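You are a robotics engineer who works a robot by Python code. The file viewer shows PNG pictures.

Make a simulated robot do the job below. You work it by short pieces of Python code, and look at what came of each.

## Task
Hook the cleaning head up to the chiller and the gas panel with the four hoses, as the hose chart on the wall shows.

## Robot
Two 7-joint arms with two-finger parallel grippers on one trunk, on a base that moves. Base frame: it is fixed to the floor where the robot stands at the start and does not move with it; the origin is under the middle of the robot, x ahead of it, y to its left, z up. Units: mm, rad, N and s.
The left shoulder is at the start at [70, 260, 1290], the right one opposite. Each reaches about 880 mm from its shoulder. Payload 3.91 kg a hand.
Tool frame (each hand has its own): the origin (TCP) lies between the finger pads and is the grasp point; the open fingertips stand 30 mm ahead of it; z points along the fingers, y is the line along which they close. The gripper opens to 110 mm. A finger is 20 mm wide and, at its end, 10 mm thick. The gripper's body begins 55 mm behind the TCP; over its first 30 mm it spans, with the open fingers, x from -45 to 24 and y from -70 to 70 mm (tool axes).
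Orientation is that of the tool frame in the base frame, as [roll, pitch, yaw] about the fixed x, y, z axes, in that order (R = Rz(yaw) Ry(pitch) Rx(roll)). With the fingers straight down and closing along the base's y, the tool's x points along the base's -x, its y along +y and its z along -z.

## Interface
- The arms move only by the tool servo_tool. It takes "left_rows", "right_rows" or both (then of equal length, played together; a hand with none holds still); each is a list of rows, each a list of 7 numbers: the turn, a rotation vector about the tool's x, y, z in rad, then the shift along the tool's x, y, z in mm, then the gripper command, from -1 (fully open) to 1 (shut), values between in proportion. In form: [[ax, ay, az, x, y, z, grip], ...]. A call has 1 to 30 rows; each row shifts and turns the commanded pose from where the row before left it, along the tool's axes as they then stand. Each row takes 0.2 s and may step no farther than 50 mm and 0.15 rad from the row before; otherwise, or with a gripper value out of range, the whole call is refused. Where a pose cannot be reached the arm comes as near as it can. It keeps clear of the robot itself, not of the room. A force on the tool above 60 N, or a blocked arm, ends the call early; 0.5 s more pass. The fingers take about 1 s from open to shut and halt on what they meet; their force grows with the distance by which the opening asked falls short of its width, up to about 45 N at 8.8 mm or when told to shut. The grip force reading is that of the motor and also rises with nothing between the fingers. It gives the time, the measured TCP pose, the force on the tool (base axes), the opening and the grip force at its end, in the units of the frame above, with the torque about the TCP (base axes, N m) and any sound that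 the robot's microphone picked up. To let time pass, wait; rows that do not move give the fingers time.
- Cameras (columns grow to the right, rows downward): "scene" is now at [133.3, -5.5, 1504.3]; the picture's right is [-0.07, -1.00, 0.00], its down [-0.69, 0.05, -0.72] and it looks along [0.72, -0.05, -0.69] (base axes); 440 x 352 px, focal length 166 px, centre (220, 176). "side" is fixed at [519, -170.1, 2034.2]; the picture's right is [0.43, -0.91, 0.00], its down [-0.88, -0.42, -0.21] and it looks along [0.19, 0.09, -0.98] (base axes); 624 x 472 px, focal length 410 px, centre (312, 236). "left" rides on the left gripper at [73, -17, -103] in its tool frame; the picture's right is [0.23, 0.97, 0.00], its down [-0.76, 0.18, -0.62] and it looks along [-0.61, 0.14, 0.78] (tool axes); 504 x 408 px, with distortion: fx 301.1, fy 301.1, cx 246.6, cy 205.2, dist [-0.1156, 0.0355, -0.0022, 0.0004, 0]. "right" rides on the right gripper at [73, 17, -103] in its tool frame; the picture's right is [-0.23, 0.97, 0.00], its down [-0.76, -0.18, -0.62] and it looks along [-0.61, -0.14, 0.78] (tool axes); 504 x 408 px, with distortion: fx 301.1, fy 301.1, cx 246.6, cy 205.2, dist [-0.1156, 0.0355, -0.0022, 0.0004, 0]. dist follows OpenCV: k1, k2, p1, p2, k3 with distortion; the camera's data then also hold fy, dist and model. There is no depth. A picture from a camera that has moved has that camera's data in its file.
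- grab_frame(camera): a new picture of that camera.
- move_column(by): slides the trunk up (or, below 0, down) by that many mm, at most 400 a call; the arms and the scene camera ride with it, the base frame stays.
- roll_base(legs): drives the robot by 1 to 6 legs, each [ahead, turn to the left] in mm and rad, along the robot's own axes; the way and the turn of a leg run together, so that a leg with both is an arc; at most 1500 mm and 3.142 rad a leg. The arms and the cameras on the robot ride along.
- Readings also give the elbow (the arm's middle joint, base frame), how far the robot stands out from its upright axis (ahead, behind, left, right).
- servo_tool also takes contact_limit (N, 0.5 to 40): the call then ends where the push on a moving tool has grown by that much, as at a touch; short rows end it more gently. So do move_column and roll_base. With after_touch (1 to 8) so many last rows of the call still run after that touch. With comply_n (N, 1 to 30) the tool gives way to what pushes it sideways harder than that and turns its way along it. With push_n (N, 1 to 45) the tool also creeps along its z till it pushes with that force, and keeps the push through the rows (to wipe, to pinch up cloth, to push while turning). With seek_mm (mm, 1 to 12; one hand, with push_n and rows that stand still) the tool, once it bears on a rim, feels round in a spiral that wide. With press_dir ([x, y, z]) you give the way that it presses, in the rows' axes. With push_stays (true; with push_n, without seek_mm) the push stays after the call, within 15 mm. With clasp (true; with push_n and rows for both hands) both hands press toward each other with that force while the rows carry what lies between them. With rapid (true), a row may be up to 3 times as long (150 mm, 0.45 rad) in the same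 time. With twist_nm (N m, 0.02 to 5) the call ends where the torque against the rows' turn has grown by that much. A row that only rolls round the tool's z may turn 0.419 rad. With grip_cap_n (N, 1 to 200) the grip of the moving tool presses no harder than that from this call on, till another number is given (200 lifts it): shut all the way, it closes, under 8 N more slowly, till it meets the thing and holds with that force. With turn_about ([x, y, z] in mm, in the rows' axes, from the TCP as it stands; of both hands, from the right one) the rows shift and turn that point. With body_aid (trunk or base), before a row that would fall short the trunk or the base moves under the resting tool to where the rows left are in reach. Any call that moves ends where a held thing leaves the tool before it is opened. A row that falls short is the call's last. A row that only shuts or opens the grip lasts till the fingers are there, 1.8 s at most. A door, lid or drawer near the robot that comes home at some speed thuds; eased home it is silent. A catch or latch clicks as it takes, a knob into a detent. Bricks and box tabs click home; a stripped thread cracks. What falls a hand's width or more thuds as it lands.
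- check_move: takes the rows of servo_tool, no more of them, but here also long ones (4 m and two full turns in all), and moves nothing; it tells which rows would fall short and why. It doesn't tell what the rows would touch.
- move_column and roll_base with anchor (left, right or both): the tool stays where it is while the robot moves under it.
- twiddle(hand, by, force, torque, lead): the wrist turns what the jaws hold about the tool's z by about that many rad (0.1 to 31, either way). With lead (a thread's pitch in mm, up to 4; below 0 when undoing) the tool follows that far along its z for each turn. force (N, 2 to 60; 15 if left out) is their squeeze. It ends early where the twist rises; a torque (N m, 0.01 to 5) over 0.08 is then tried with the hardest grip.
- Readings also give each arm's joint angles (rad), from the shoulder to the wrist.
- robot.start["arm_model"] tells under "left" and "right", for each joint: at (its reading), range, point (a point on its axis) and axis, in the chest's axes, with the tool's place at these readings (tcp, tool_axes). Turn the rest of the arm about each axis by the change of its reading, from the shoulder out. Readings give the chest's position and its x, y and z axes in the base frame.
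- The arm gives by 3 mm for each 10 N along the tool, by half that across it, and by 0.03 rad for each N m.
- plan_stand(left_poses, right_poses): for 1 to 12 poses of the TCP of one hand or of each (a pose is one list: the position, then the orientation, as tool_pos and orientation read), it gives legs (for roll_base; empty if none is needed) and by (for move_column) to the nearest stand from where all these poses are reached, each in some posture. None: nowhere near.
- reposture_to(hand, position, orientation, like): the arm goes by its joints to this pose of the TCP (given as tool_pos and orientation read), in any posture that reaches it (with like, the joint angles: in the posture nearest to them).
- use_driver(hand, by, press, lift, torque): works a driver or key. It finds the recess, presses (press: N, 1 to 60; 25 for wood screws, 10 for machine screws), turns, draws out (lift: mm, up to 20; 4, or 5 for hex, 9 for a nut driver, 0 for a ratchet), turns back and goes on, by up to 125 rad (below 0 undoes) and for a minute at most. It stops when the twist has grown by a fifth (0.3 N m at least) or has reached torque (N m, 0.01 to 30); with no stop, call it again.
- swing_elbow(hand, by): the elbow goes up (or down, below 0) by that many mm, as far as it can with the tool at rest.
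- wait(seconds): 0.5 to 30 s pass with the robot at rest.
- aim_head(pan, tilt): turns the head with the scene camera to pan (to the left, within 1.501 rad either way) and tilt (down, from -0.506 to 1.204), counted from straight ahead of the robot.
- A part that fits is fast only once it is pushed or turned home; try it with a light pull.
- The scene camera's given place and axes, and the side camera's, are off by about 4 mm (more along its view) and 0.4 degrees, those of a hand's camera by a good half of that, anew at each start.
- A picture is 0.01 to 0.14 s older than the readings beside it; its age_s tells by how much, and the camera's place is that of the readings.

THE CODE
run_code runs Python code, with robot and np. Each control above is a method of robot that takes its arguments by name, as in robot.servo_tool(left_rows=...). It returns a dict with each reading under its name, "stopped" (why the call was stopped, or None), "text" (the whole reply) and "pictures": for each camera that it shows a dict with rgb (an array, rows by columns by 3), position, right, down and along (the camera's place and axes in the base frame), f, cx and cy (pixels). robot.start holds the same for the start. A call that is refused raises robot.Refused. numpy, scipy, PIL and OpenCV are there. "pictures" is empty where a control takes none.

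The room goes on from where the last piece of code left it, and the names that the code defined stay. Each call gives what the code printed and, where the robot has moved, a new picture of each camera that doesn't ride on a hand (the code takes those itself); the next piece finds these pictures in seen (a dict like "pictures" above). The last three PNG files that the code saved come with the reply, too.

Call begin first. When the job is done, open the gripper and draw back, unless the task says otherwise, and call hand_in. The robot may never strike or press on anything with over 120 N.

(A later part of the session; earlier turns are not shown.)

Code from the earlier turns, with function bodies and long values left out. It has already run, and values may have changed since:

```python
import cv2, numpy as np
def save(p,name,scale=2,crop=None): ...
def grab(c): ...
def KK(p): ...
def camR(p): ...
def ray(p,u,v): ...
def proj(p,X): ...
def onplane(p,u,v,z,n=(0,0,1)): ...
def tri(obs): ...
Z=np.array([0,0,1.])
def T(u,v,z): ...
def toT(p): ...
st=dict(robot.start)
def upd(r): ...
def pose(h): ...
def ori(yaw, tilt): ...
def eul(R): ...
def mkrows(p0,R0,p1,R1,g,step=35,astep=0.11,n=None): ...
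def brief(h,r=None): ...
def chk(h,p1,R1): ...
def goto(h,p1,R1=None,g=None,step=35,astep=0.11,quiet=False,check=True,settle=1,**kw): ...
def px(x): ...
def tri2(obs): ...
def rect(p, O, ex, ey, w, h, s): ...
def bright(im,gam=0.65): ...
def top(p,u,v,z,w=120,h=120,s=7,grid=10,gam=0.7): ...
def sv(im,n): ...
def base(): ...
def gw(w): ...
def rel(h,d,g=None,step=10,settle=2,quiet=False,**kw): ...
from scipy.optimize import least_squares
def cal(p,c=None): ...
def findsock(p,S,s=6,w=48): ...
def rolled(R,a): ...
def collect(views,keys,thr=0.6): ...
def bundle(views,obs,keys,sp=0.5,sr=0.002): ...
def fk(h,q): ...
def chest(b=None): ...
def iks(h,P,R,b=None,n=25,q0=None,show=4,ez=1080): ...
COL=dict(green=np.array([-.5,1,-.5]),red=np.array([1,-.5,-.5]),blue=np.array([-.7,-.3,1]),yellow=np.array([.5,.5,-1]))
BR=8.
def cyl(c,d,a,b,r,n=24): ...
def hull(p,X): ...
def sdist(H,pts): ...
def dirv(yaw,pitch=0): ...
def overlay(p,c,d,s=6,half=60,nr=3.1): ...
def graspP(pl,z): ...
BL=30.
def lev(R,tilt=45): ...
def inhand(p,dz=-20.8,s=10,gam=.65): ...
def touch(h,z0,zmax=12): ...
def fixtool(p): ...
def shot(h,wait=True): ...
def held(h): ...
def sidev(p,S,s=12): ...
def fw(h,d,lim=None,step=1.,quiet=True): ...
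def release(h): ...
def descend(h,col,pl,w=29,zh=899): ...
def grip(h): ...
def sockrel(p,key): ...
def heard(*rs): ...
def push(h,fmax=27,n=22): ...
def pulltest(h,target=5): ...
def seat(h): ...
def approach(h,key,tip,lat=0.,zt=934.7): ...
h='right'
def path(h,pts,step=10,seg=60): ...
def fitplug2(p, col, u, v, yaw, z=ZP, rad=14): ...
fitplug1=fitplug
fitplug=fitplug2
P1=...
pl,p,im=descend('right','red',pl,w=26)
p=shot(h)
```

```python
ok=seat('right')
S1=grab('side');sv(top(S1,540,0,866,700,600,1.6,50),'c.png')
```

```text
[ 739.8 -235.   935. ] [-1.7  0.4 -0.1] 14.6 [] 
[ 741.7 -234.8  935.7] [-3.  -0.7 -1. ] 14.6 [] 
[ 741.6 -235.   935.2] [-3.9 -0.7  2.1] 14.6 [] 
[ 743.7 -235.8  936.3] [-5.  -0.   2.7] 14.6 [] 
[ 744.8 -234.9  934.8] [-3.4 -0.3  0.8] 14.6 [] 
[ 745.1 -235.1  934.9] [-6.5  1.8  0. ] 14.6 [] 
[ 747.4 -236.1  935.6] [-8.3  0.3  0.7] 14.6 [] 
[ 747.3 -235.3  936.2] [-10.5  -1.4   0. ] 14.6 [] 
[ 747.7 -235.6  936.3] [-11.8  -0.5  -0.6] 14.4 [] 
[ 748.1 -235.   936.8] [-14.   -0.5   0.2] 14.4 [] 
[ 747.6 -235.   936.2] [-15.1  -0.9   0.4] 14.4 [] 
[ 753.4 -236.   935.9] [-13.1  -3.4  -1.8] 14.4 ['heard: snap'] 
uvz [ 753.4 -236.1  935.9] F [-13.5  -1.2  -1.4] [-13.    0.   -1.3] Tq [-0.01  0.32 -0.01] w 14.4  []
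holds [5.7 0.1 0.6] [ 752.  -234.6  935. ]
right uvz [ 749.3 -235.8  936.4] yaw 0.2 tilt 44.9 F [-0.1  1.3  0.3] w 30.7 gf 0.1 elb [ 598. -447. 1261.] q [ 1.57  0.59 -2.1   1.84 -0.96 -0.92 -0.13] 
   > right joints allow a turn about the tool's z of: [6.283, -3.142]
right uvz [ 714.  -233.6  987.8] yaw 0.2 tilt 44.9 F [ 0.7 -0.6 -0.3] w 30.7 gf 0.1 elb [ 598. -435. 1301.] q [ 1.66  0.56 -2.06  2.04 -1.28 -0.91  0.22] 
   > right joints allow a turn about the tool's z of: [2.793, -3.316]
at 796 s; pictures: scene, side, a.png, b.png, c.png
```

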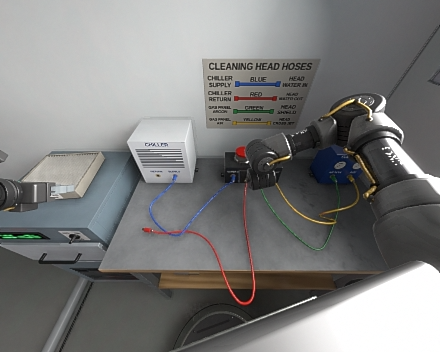

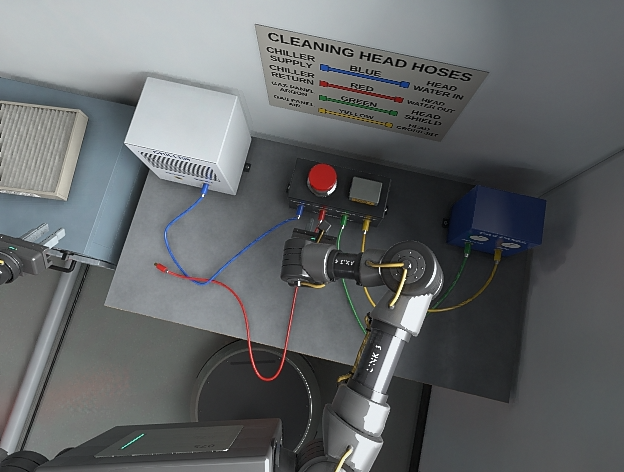

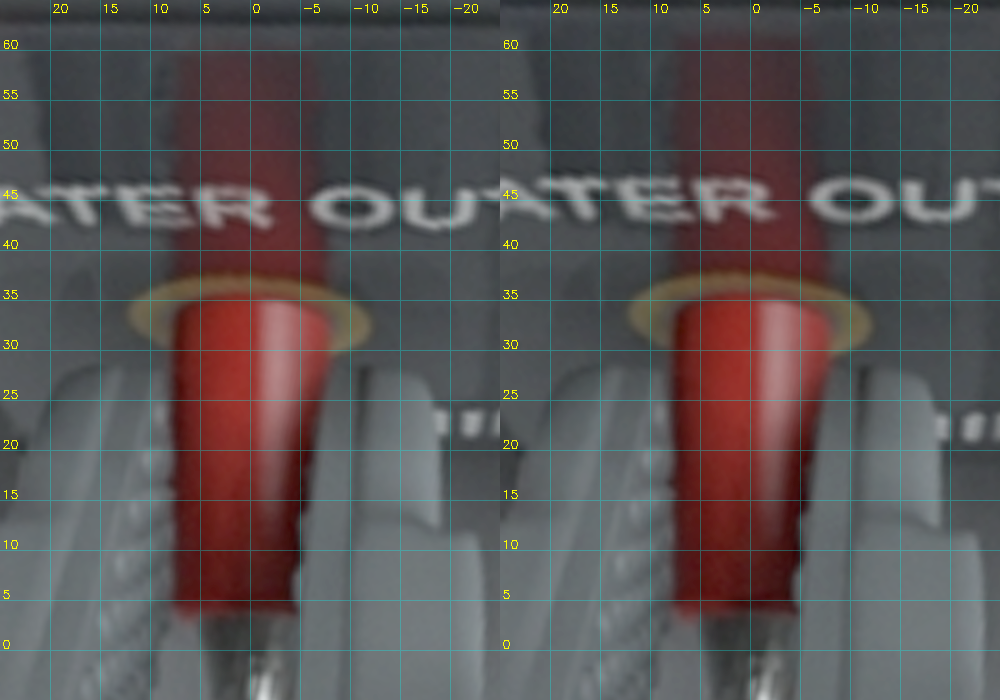

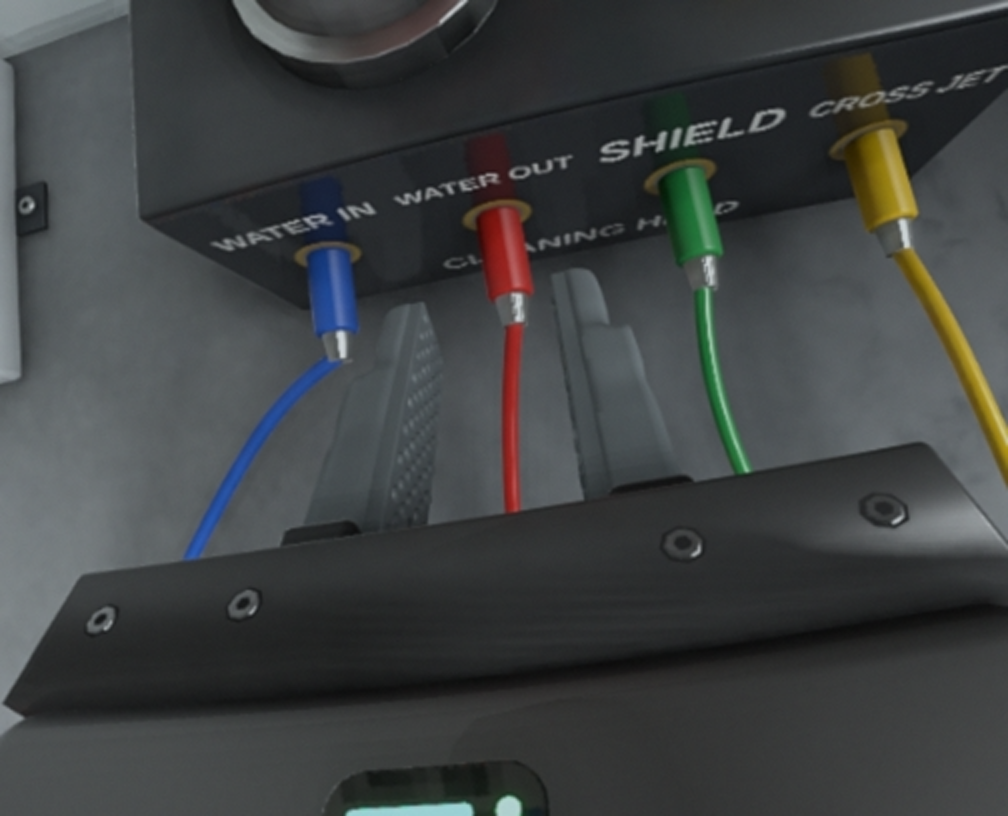

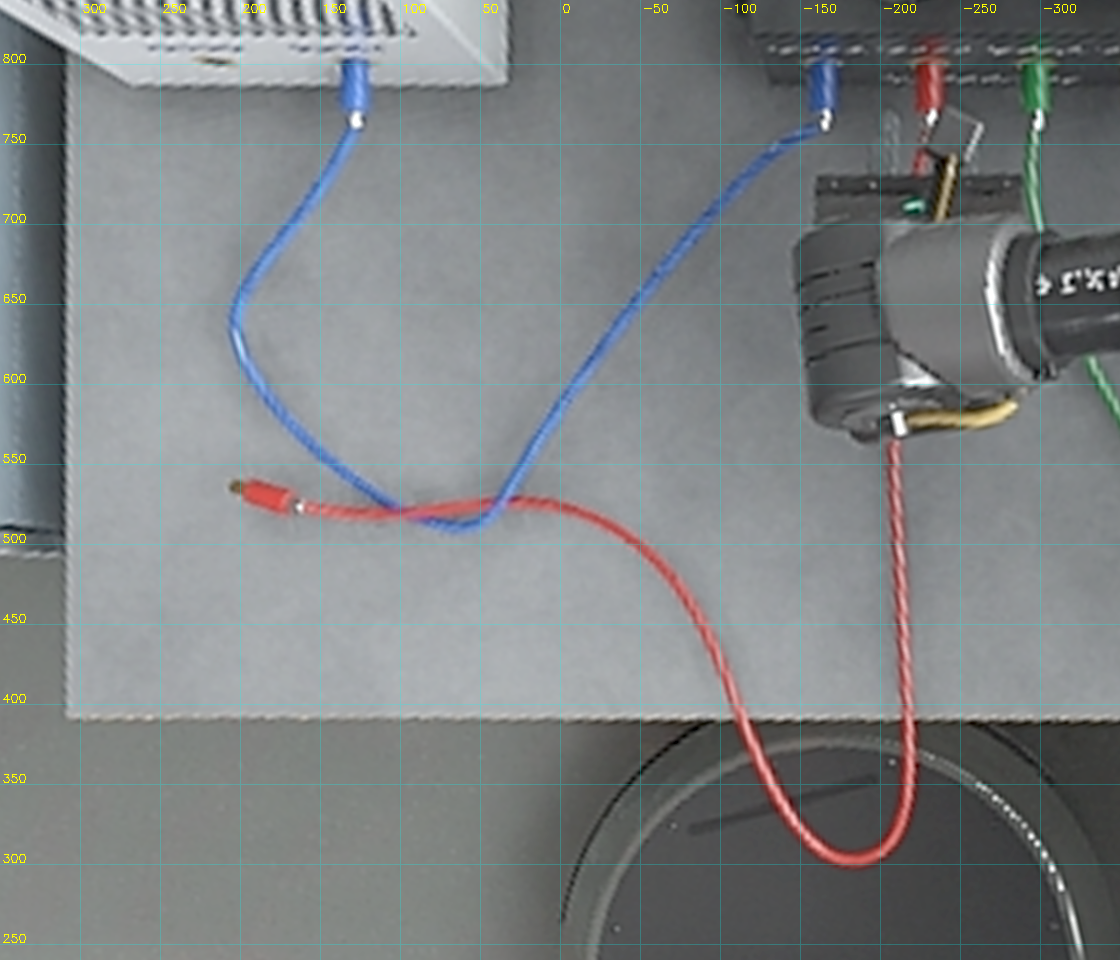

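```python
cu,cv_,cz=toT(chest()[0]);print(cz)
for b in [(cu,cv_,36,cz),(cu,cv_,36,cz-50)]:
    print(b)
    for nm,P,R in [('r2',(524,162,889),ori(76,45)),('ret',(752,194,935),ori(0,45))]:
        print(nm);iks('right',T(*P),R,b=b,n=4,show=2,ez=1150)
goto(h,T(650,-150,1040),ori(20,45),step=20)
upd(robot.aim_head(pan=1.2,tilt=0.5));save(grab('scene'),'a.png',2.5);upd(robot.aim_head(pan=-0.45,tilt=0.8))
```

```text
1284.3
(np.float64(89.87670802842524), np.float64(-123.17640745683893), 36, np.float64(1284.3))
r2
   m 0.64 [ 1.19  0.43 -1.84  1.88 -0.37 -0.82 -1.41] elb [ 642. -207. 1146.]
   m 0.00 [ 0.08 -0.4   0.07  1.86 -0.67 -1.31  2.98] elb [ 262. -140.  939.]
ret
   m 0.44 [ 1.14  0.04 -1.14  0.89 -1.02 -1.33 -0.69] elb [ 574.  -77. 1137.]
   m 0.00 [ 0.84 -0.4  -0.25  0.77  1.21 -0.77  2.96] elb [ 433.   -4. 1077.]
(np.float64(89.87670802842524), np.float64(-123.17640745683893), 36, np.float64(1234.3))
r2
   m 0.54 [ 1.34  0.42 -1.86  1.97 -0.53 -0.82 -1.18] elb [ 655. -192. 1146.]
ret
   m 0.12 [ 1.28  0.01 -1.22  0.85 -1.35 -1.21 -0.37] elb [ 580.  -56. 1137.]
   m 0.00 [ 0.9  -0.4  -0.29  0.84  1.36 -0.85  2.82] elb [ 441.    3. 1043.]
right uvz [ 648.9 -150.9 1040.8] yaw 20.0 tilt 44.9 F [ 0.3  0.3 -0.2] w 30.7 gf 0.0 elb [ 602. -378. 1361.] q [ 1.81  0.4  -2.1   2.26 -1.24 -0.86  0.21] 
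   > right joints allow a turn about the tool's z of: [2.793, -3.142]
at 802 s; pictures: scene, side, a.png
```

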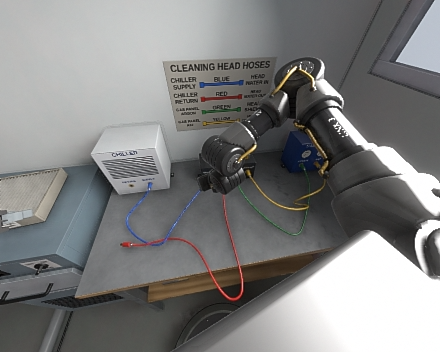

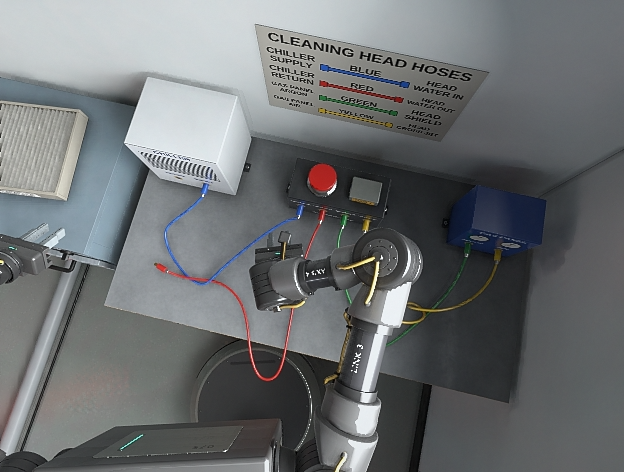

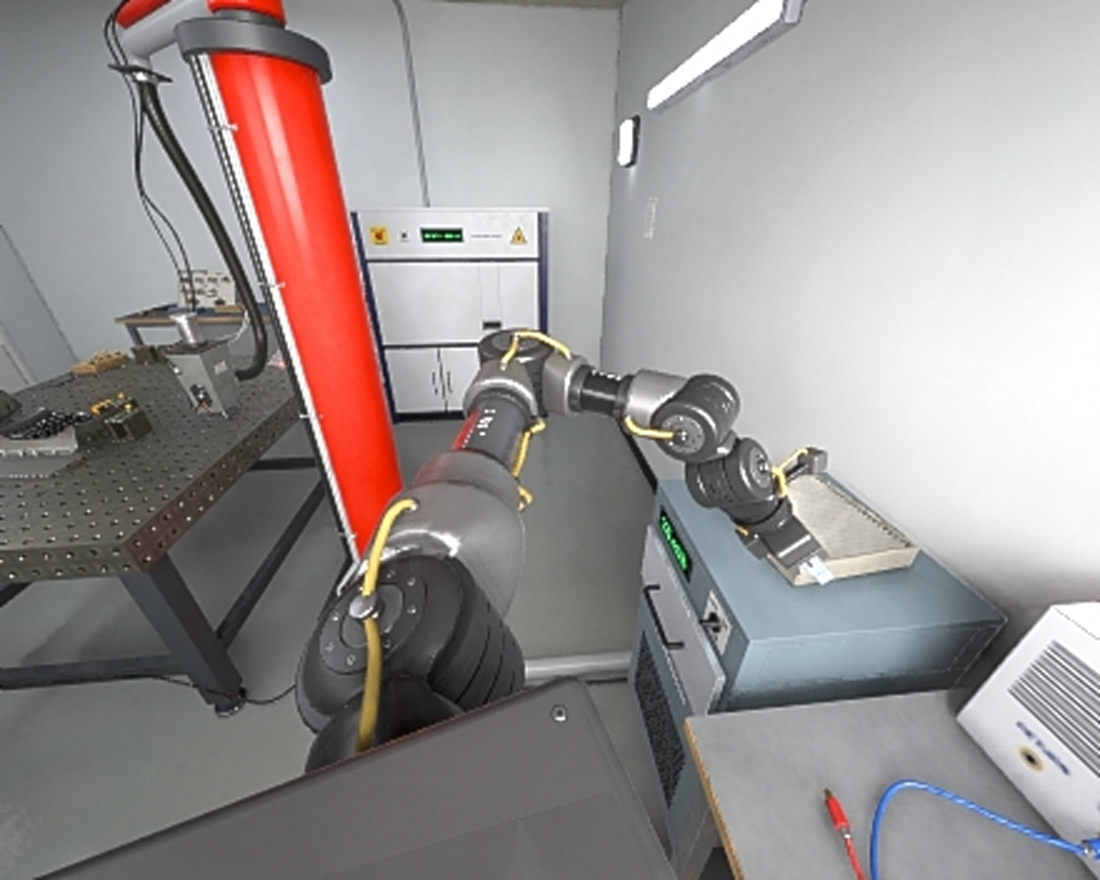

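```python
pil=toT(onplane(P1,45,52,0));print('pillar foot edge',pil)
assert np.hypot(pil[0]-90,pil[1]+120)>950
r=upd(robot.roll_base(legs=[[0,float(np.radians(34)-base()[2])]]));print(base());brief('right',r);brief('left')
goto(h,T(560,90,1000),ori(62,45),step=20,g=gw(34))
goto(h,T(523,160,935),ori(76,45),step=20,astep=.07,settle=2)
P1=shot('right');pl,im=fitplug(P1,'red',526,179,76);print(pl);sv(im,'a.png');save(P1,'b.png')
```

```text
pillar foot edge [-218.812 1327.17     0.   ]
(np.float64(88.49401161548663), np.float64(-121.03908421744656), np.float64(0.6028151605086861))
right uvz [ 630.3   29.7 1041.5] yaw 39.0 tilt 44.9 F [0.7 0.6 0. ] w 30.7 gf 0.1 elb [ 656. -206. 1361.] q [ 1.81  0.4  -2.1   2.26 -1.23 -0.86  0.19] 
left uvz [ 348.8  471.6 1130.2] yaw 16.6 tilt 45.2 F [0.  0.2 0.2] w 30.4 gf 0.1 elb [ -51.  504. 1338.] q [ 1.9   1.17 -1.86  2.19 -0.88 -0.38 -0.97] 
right uvz [557.1  88.5 998.8] yaw 61.5 tilt 45.3 F [ 0.6 -0.   0.1] w 34.4 gf 0.0 elb [ 663. -210. 1286.] q [ 1.6   0.44 -1.98  2.21 -0.85 -0.94 -0.54] 
   > right joints allow a turn about the tool's z of: [3.665, -2.443]
right uvz [525.2 159.8 934.6] yaw 76.0 tilt 44.6 F [ 0.4 -0.4  0.3] w 34.4 gf 0.1 elb [ 651. -187. 1217.] q [ 1.4   0.37 -1.97  1.94 -0.44 -0.78 -1.17] 
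   > right joints allow a turn about the tool's z of: [5.061, -2.094]
[526.201 178.45   71.768]
at 807 s; pictures: scene, side, a.png, b.png
```

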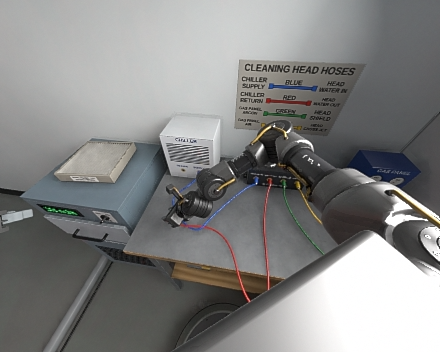

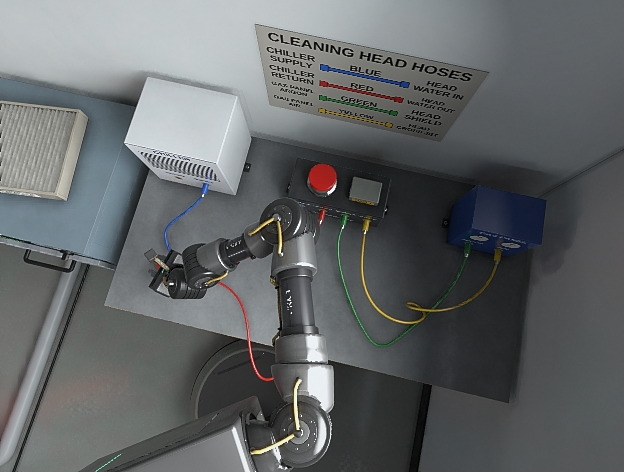

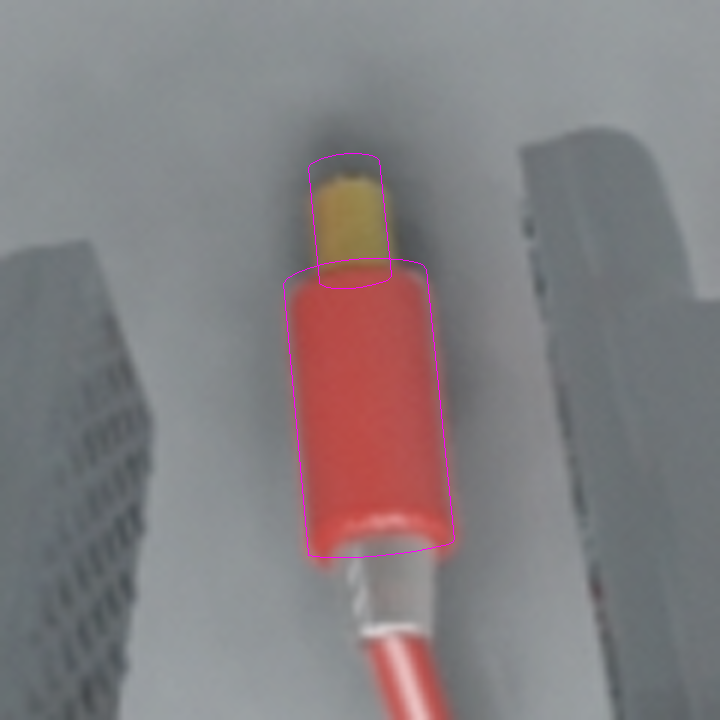

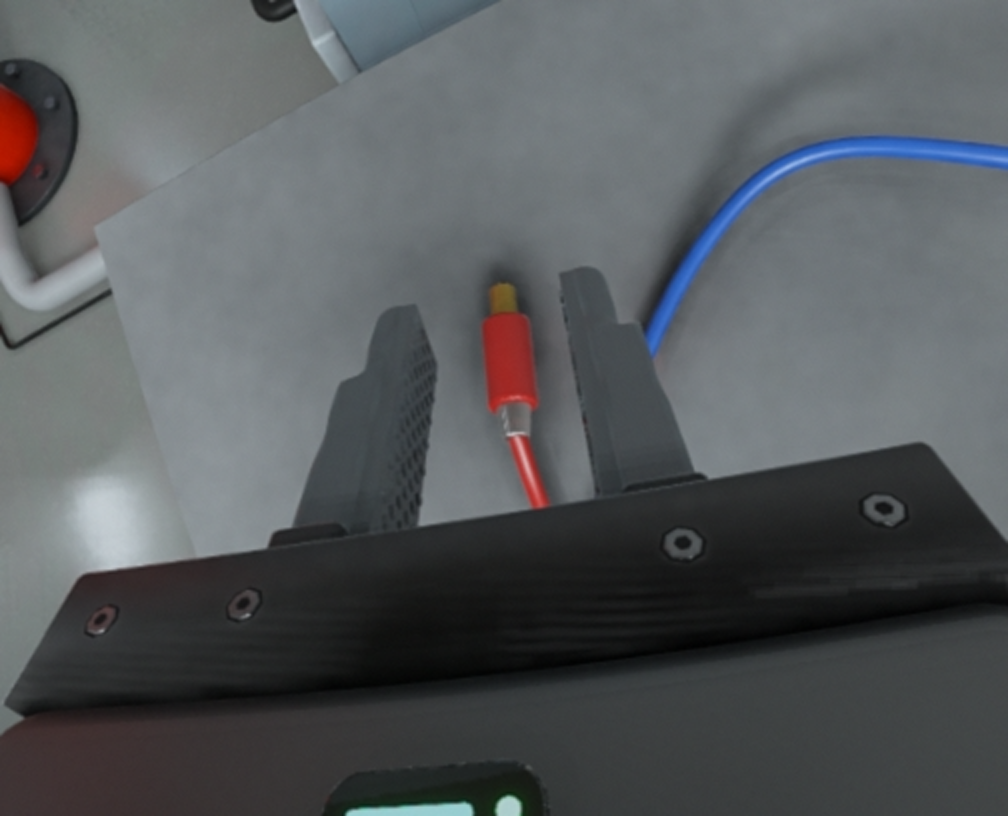

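```python
OFF=12.
pl,p,im=descend('right','red',pl,w=29,zh=906)
r=rel(h,(0,0,-22),step=0.8,contact_limit=3,settle=0,quiet=True);z=pose(h)[0][2];print('touch',z,bool(r['stopped']),st['right_force'])
if z<892.5:
    rel(h,(0,0,0),g=gw(12),settle=5,grip_cap_n=30);held(h)
    rel(h,(0,0,2),step=1,quiet=True);held(h)
    rel(h,(12,60,0),step=3);held(h)
    rel(h,(0,0,-1.5),step=1,quiet=True)
    rel(h,(0,0,0),g=gw(32),settle=4,quiet=True)
    rel(h,(-2,-8,42),step=8)
    P1=shot(h);save(P1,'b.png');pl,im=fitplug1(P1,'red',pl[0]+12,pl[1]+57,pl[2]);print(pl);sv(im,'a.png')
```

```text
plug [526.2 178.8  72.5] off [ 0.9 -0.2  0. ]
right uvz [521.8 166.6 906.9] yaw 72.3 tilt 44.8 F [-0.6 -0.5 -0.2] w 29.5 gf 0.1 elb [ 641. -175. 1190.] q [ 1.33  0.32 -1.99  1.88 -0.39 -0.85 -1.18] 
touch 888.6 True [0.5, -0.8, 0.6]
right uvz [520.  167.5 888.6] yaw 72.1 tilt 44.9 F [ 0.7  0.4 -0.3] w 14.7 gf 12.6 elb [ 635. -176. 1179.] q [ 1.3   0.32 -2.01  1.84 -0.32 -0.85 -1.23] 
   > right joints allow a turn about the tool's z of: [5.236, -2.094]
right uvz [533.8 226.  891. ] yaw 72.1 tilt 44.9 F [ 0.1 -0.6  0.2] w 14.7 gf 13.3 elb [ 620. -132. 1181.] q [ 1.3   0.2  -1.95  1.64 -0.39 -0.74 -1.21] 
   > right joints allow a turn about the tool's z of: [4.189, -2.269]
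right uvz [531.6 217.3 930.6] yaw 72.1 tilt 45.3 F [ 0.5 -0.9 -0.2] w 32.0 gf 0.0 elb [ 630. -144. 1202.] q [ 1.36  0.24 -1.89  1.74 -0.51 -0.76 -1.12] 
   > right joints allow a turn about the tool's z of: [4.712, -2.269]
[535.275 237.65   71.236]
at 828 s; pictures: scene, side, b.png, a.png
```

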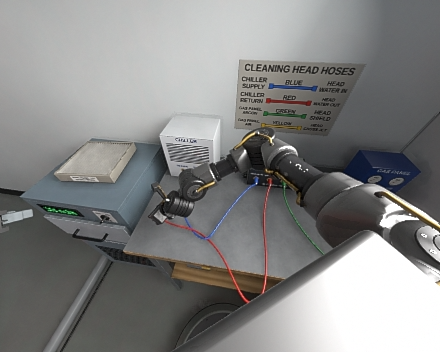

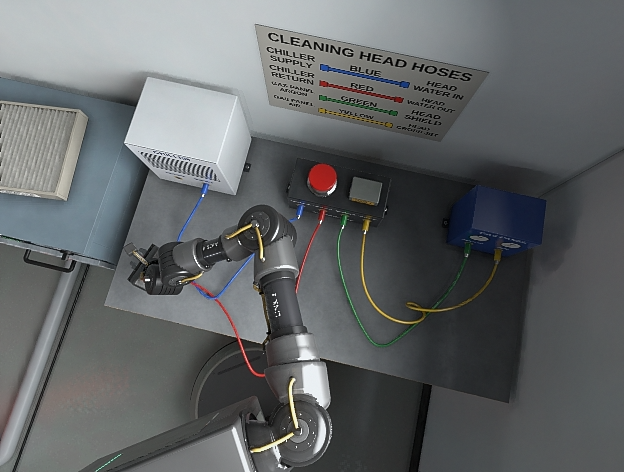

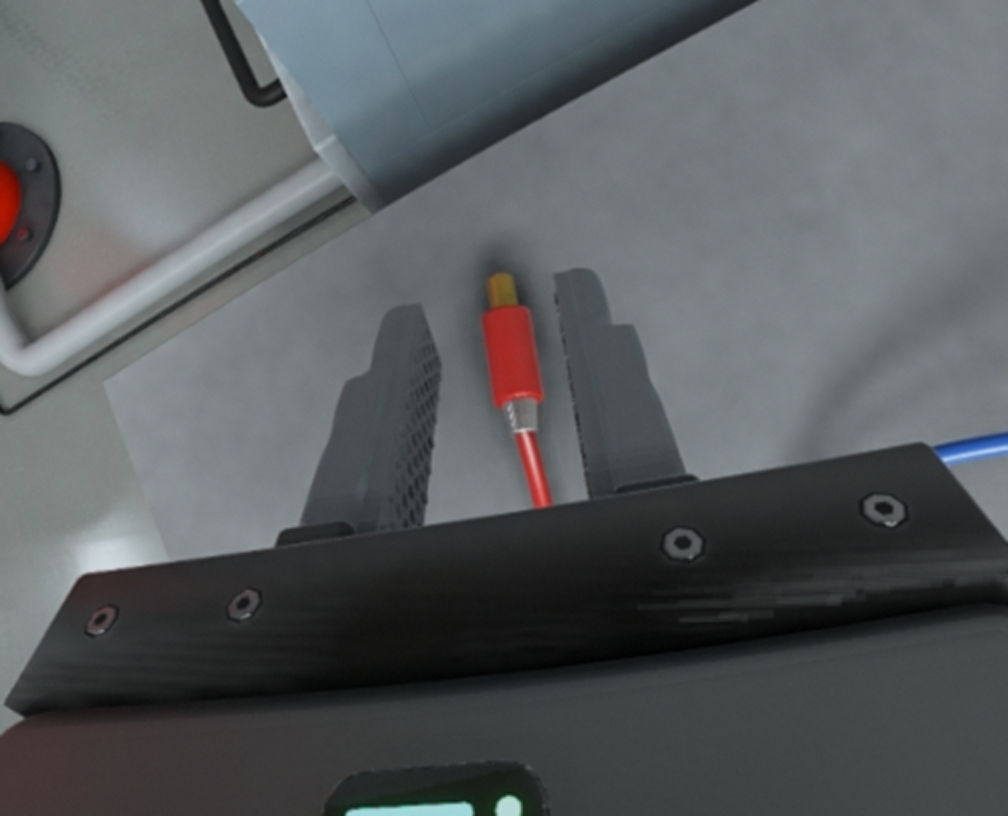

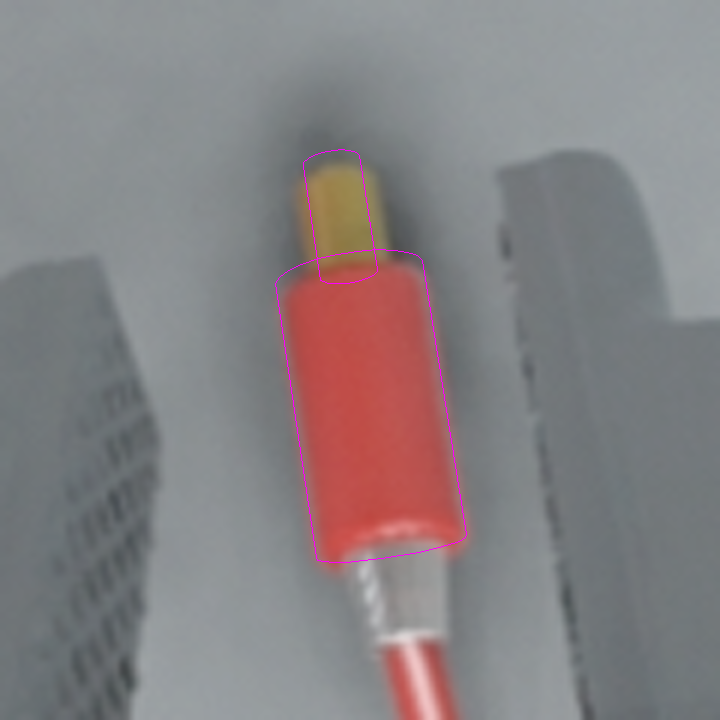

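```python
rel(h,(0,0,45),step=10,quiet=True)
print(chk(h,T(520,235,965),ori(10,65)))
goto(h,T(520,235,965),ori(10,65),g=gw(70),astep=.07,settle=2)
Pb=shot(h);save(Pb,'b.png')
d=dirv(pl[2]);s=12
im=bright(rect(Pb,T(pl[0],pl[1],872),-d,-Z,100,50,s));H,W=im.shape[:2]
for zz in(860,868,876): cv2.line(im,(0,int(H/2-(zz-872)*s)),(W,int(H/2-(zz-872)*s)),(0,255,255),1)
sv(im,'a.png')
```

```text
every row is in reach
right uvz [518.7 234.7 964.7] yaw 9.8 tilt 65.0 F [ 0.  -0.9  0.1] w 69.9 gf 0.0 elb [ 501.  -58. 1080.] q [ 0.96 -0.13 -1.52  1.41 -0.4  -1.96 -1.  ] 
   > right joints allow a turn about the tool's z of: [0.349, -2.269]
at 835 s; pictures: scene, side, b.png, a.png
```

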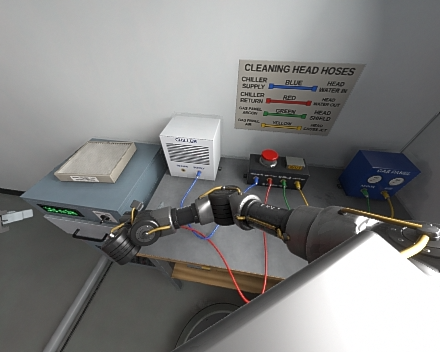

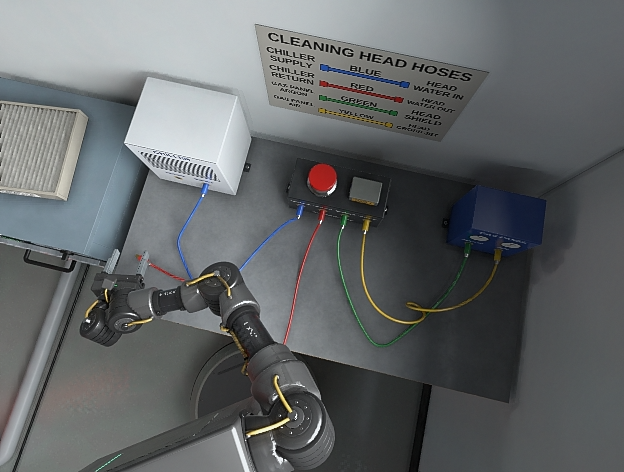

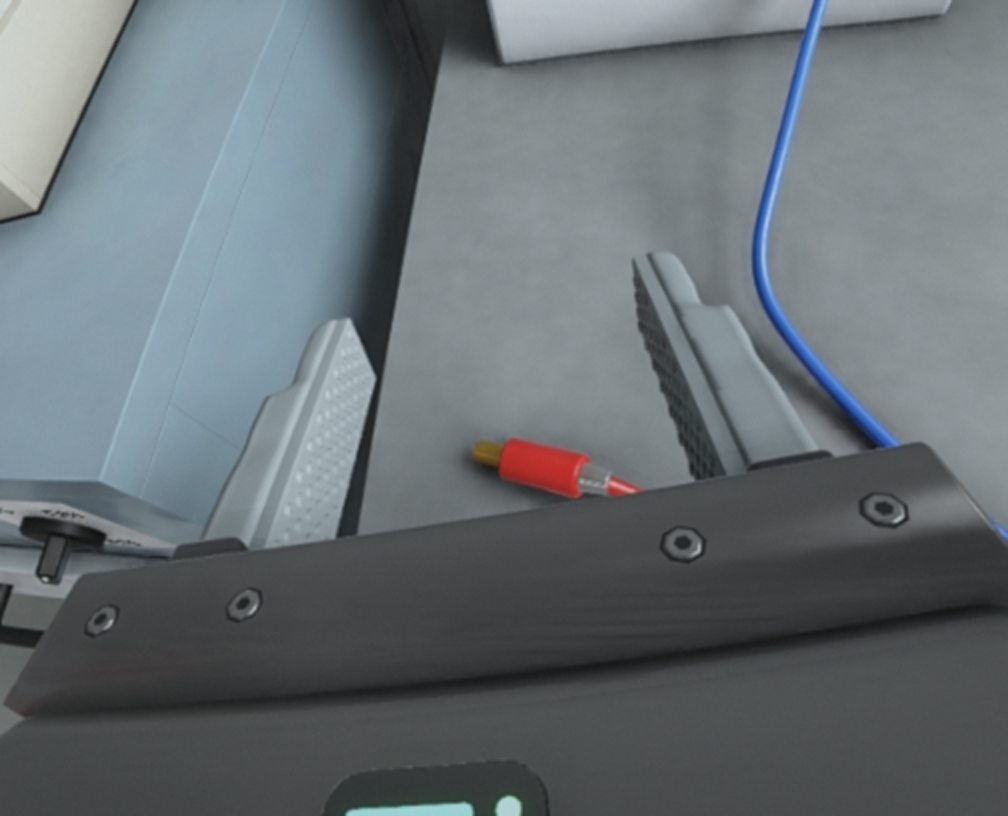

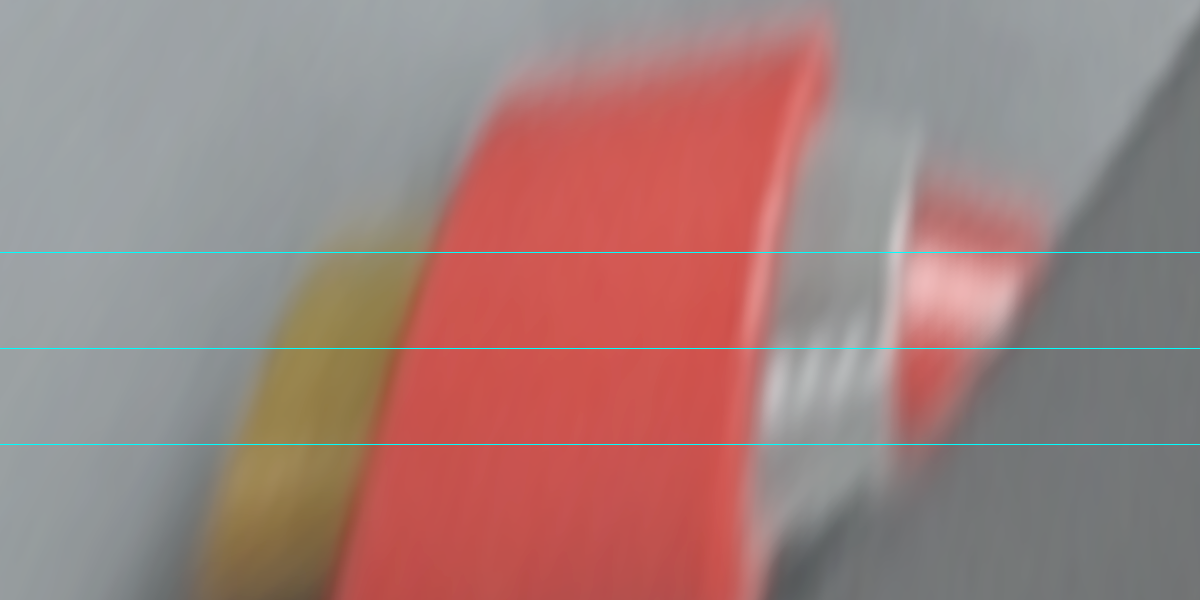

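```python
def fit5(ps,col,x0,fixz=True):
    data=[]
    def geo(x):
        z=860+BR*np.cos(np.radians(x[3]))+BL/2*abs(np.sin(np.radians(x[3]))) if fixz else x[4]
        return T(x[0],x[1],z),dirv(x[2],x[3])
    c,d=geo(x0)
    for p in ps:
        im=p['rgb'].astype(float);sc=(im@COL[col])/(im.mean(2)+25)
        H=hull(p,cyl(c,d,-BL/2,BL/2,BR));lo=np.maximum(H.min(0)-25,0).astype(int);hi=np.minimum(H.max(0)+25,[503,407]).astype(int)
        xx,yy=np.meshgrid(np.arange(lo[0],hi[0]),np.arange(lo[1],hi[1]));pts=np.c_[xx.ravel(),yy.ravel()].astype(float);val=sc[yy,xx].ravel()
        k=sdist(H,pts)<10;data.append((p,pts[k],np.clip(val[k]/np.percentile(val[k],90)*1.5-.3,0,1)))
    x=np.r_[x0,np.zeros(2*len(ps))].astype(float)
    for soft in(2,.7):
        def f(x):
            c,d=geo(x);o=x[5:].reshape(-1,2)
            return np.concatenate([1/(1+np.exp(np.clip(sdist(hull(p,cyl(c,d,-BL/2,BL/2,BR))+o[i],pts)/soft,-30,30)))-val for i,(p,pts,val) in enumerate(data)]+[x[5:]*.3])
        x=least_squares(f,x).x
    c,d=geo(x);print(x.round(1),toT(c).round(1));return x,toT(c),np.hstack([overlay(p,c,d,nr=4) for p in ps])
x5,c5,im=fit5([P1,Pb],'red',[pl[0],pl[1],pl[2],-10,870]);sv(im,'a.png')
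```

```text
[  536.1   238.7    72.9     0.  -3335.     -0.5     2.1     0.2     0.9] [536.1 238.7 868. ]
at 835 s; pictures: a.png
```

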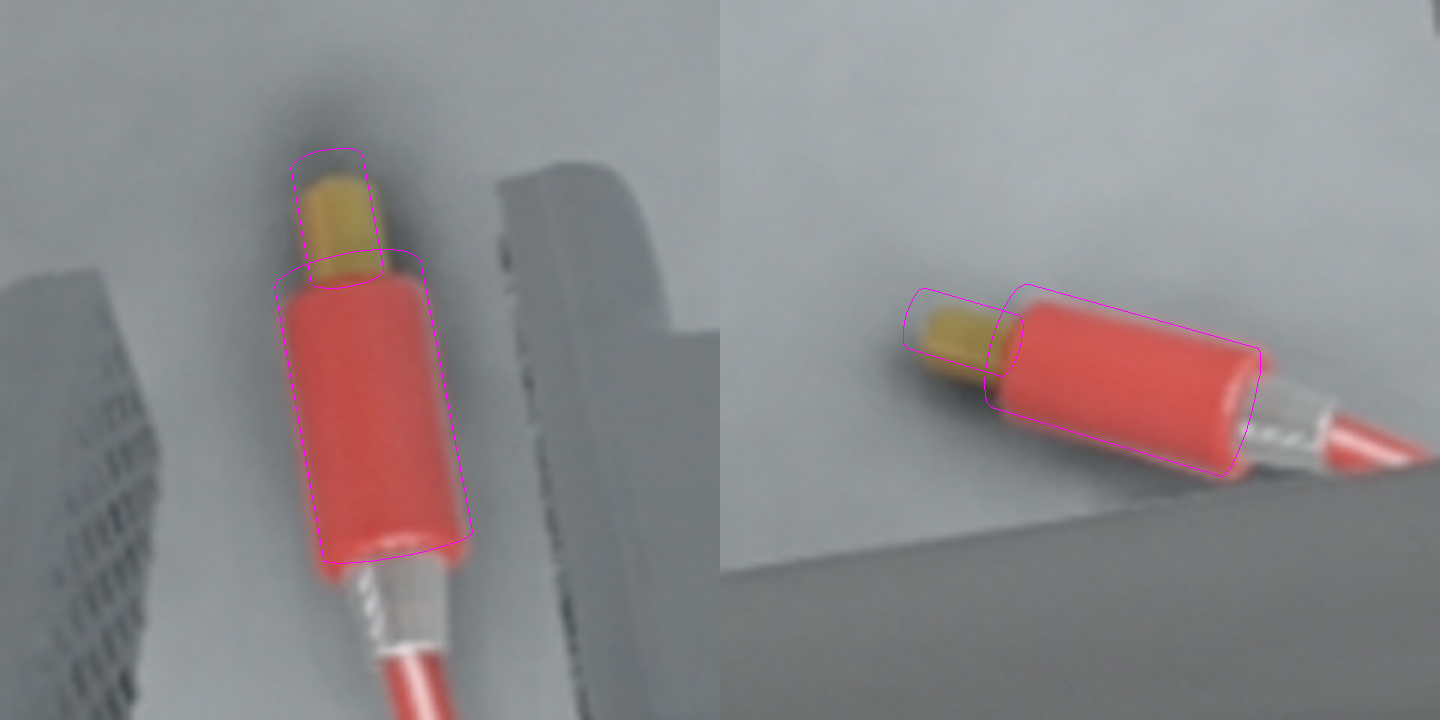

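```python
goto(h,T(560,120,1020),ori(55,45),g=gw(32),astep=.08)
print(chk('left',T(400,290,1000),ori(-15,80)))
iks('left',T(420,280,965),ori(-18,90),n=6,show=3,ez=1100)
```

```text
right uvz [ 559.7  119.  1019.9] yaw 54.7 tilt 45.3 F [-1.1 -0.4  0.6] w 31.7 gf 0.1 elb [ 376. -187.  938.] q [ 0.28 -0.09 -0.39  2.16 -0.14 -1.66 -2.95] 
   > right joints allow a turn about the tool's z of: [6.283, 0.0]
every row is in reach
   m 0.62 [ 0.63  0.89 -1.47  1.9   0.43  0.1  -2.31] elb [ -24.  446. 1078.]
   m 0.45 [ 1.02  0.82 -2.12  1.87  0.85  0.03 -2.18] elb [  42.  474. 1131.]
at 838 s; pictures: scene, side
```

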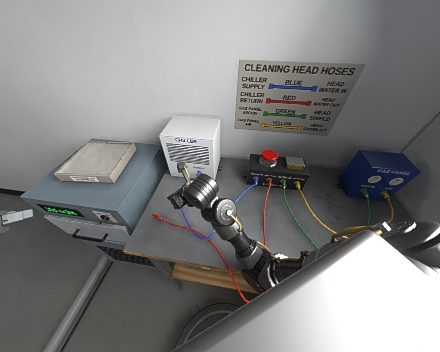

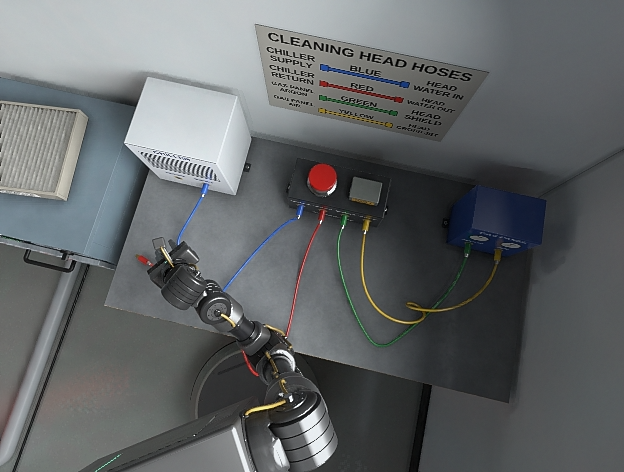

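```python
r=upd(robot.move_column(by=100));brief('right',r)
r=upd(robot.swing_elbow(hand='right',by=330));brief('right',r)
```

```text
right uvz [ 560.5  120.6 1120.1] yaw 54.7 tilt 45.3 F [ 0.2 -0.6  0. ] w 31.7 gf 0.1 elb [ 376. -182. 1036.] q [ 0.28 -0.1  -0.38  2.16 -0.17 -1.67 -2.94] 
right uvz [ 558.8  120.1 1121.1] yaw 54.8 tilt 45.3 F [ 0.4 -0.1 -0.4] w 31.7 gf 0.0 elb [ 376. -182. 1036.] q [ 0.28 -0.1  -0.38  2.16 -0.17 -1.67 -2.94] 
   > right hand out of reach, approached as far as the arm can: row 1
at 840 s; pictures: scene, side
```

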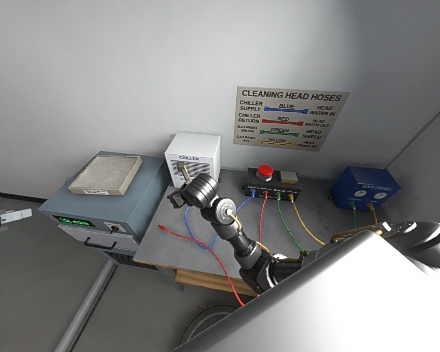

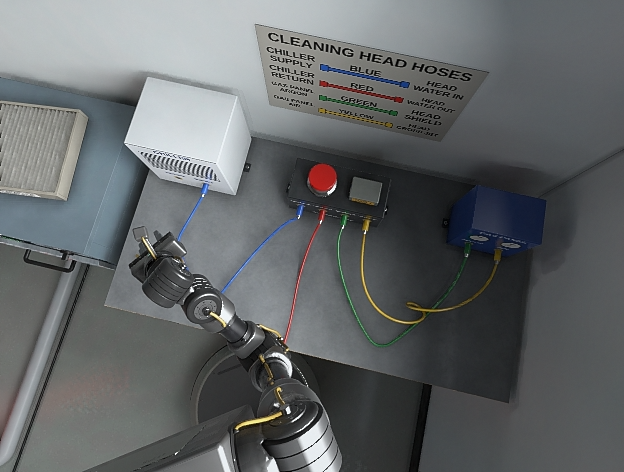

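```python
q0=np.array(st['right_joint angles']);Pt=T(540,100,1120);Rt=ori(60,45)
o=iks('right',Pt,Rt,n=1,q0=np.array([1.6,0.44,-1.98,2.21,-0.85,-0.94,-0.54]),ez=1350);q1=o[0][1]
c,Rc=chest()
for s in np.linspace(0,1,9):
    p,R,pts=fk('right',q0+(q1-q0)*s);print(toT(c+Rc@p).round(0),'cam',toT(c+Rc@(p+R@[73,17,-103])).round(0),'wr',toT(c+Rc@pts[5]).round(0),'elb',toT(c+Rc@pts[3]).round(0))
```

```text
m 0.27 [ 1.66  0.32 -1.95  2.24 -1.08 -0.92 -0.23] elb [ 651. -166. 1408.]
[ 562.  120. 1122.] cam [ 563.   92. 1246.] wr [ 484.   10. 1256.] elb [ 377. -182. 1036.]
[ 532.  177. 1195.] cam [ 522.  125. 1311.] wr [ 447.   40. 1295.] elb [ 432. -162. 1061.]
[ 484.  214. 1243.] cam [ 473.  144. 1349.] wr [ 408.   55. 1314.] elb [ 482. -146. 1095.]
[ 434.  233. 1260.] cam [ 430.  153. 1359.] wr [ 377.   60. 1315.] elb [ 527. -134. 1136.]
[ 397.  236. 1247.] cam [ 403.  155. 1346.] wr [ 362.   57. 1302.] elb [ 567. -128. 1184.]
[ 387.  223. 1213.] cam [ 400.  151. 1317.] wr [ 365.   48. 1282.] elb [ 599. -128. 1237.]
[ 410.  197. 1171.] cam [ 425.  139. 1283.] wr [ 388.   32. 1263.] elb [ 624. -134. 1293.]
[ 464.  156. 1136.] cam [ 475.  115. 1256.] wr [ 425.   11. 1253.] elb [ 642. -146. 1351.]
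[ 540.  100. 1120.] cam [ 544.   73. 1244.] wr [ 473.  -16. 1254.] elb [ 651. -166. 1408.]
at 840 s; pictures: none, as the robot has not moved
```

```python
r=upd(robot.reposture_to(hand='right',position=[float(a) for a in Pt],orientation=eul(Rt),like=[float(a) for a in q1]));brief('right',r)
r=upd(robot.move_column(by=-100));brief('right',r);brief('left')
goto('left',T(400,330,1040),ori(-15,75),g=-1,astep=.08)
goto('left',T(415,275,950),ori(-18,90),astep=.08,settle=2,contact_limit=8)
Q=shot('left');save(Q,'b.png')
def sideplug(Q,c,yaw,s=12,zs=(860,868,876)):
    d=dirv(yaw);im=bright(rect(Q,T(*c),-d,-Z,100,50,s));H,W=im.shape[:2]
    for zz in zs: cv2.line(im,(0,int(H/2-(zz-c[2])*s)),(W,int(H/2-(zz-c[2])*s)),(0,255,255),1)
    return im
sv(sideplug(Q,(pl[0],pl[1],872),pl[2]),'a.png')
```

```text
right uvz [ 540.9   99.9 1119.8] yaw 60.2 tilt 44.9 F [-0.1  0.1 -0.2] w 31.7 gf 0.0 elb [ 657. -177. 1393.] q [ 1.61  0.35 -1.89  2.23 -1.1  -0.93 -0.28] 
right uvz [ 540.3   98.7 1020.5] yaw 60.3 tilt 45.0 F [0.3 0.4 0.9] w 31.7 gf 0.0 elb [ 654. -170. 1302.] q [ 1.64  0.33 -1.91  2.24 -1.11 -0.92 -0.24] 
left uvz [ 348.8  471.2 1131.1] yaw 16.7 tilt 45.2 F [ 0.4 -0.5  0.4] w 30.4 gf 0.1 elb [ -50.  506. 1337.] q [ 1.92  1.17 -1.87  2.19 -0.89 -0.38 -0.96] 
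left uvz [ 399.5  329.4 1039.8] yaw -15.0 tilt 74.8 F [ 0.5 -0.5 -0.6] w 109.8 gf 0.0 elb [ -34.  503. 1211.] q [ 1.2   1.1  -1.88  2.15  0.28 -0.2  -2.02] 
   > left joints allow a turn about the tool's z of: [0.873, -5.061]
left uvz [414.8 273.8 947.7] yaw -17.8 tilt 89.9 F [-0.5  0.8  0.1] w 109.8 gf 0.1 elb [  12.  461. 1102.] q [ 0.84  0.85 -1.89  1.85  0.72  0.09 -2.24] 
   > left joints allow a turn about the tool's z of: [0.873, -5.411]
at 853 s; pictures: scene, side, b.png, a.png
```

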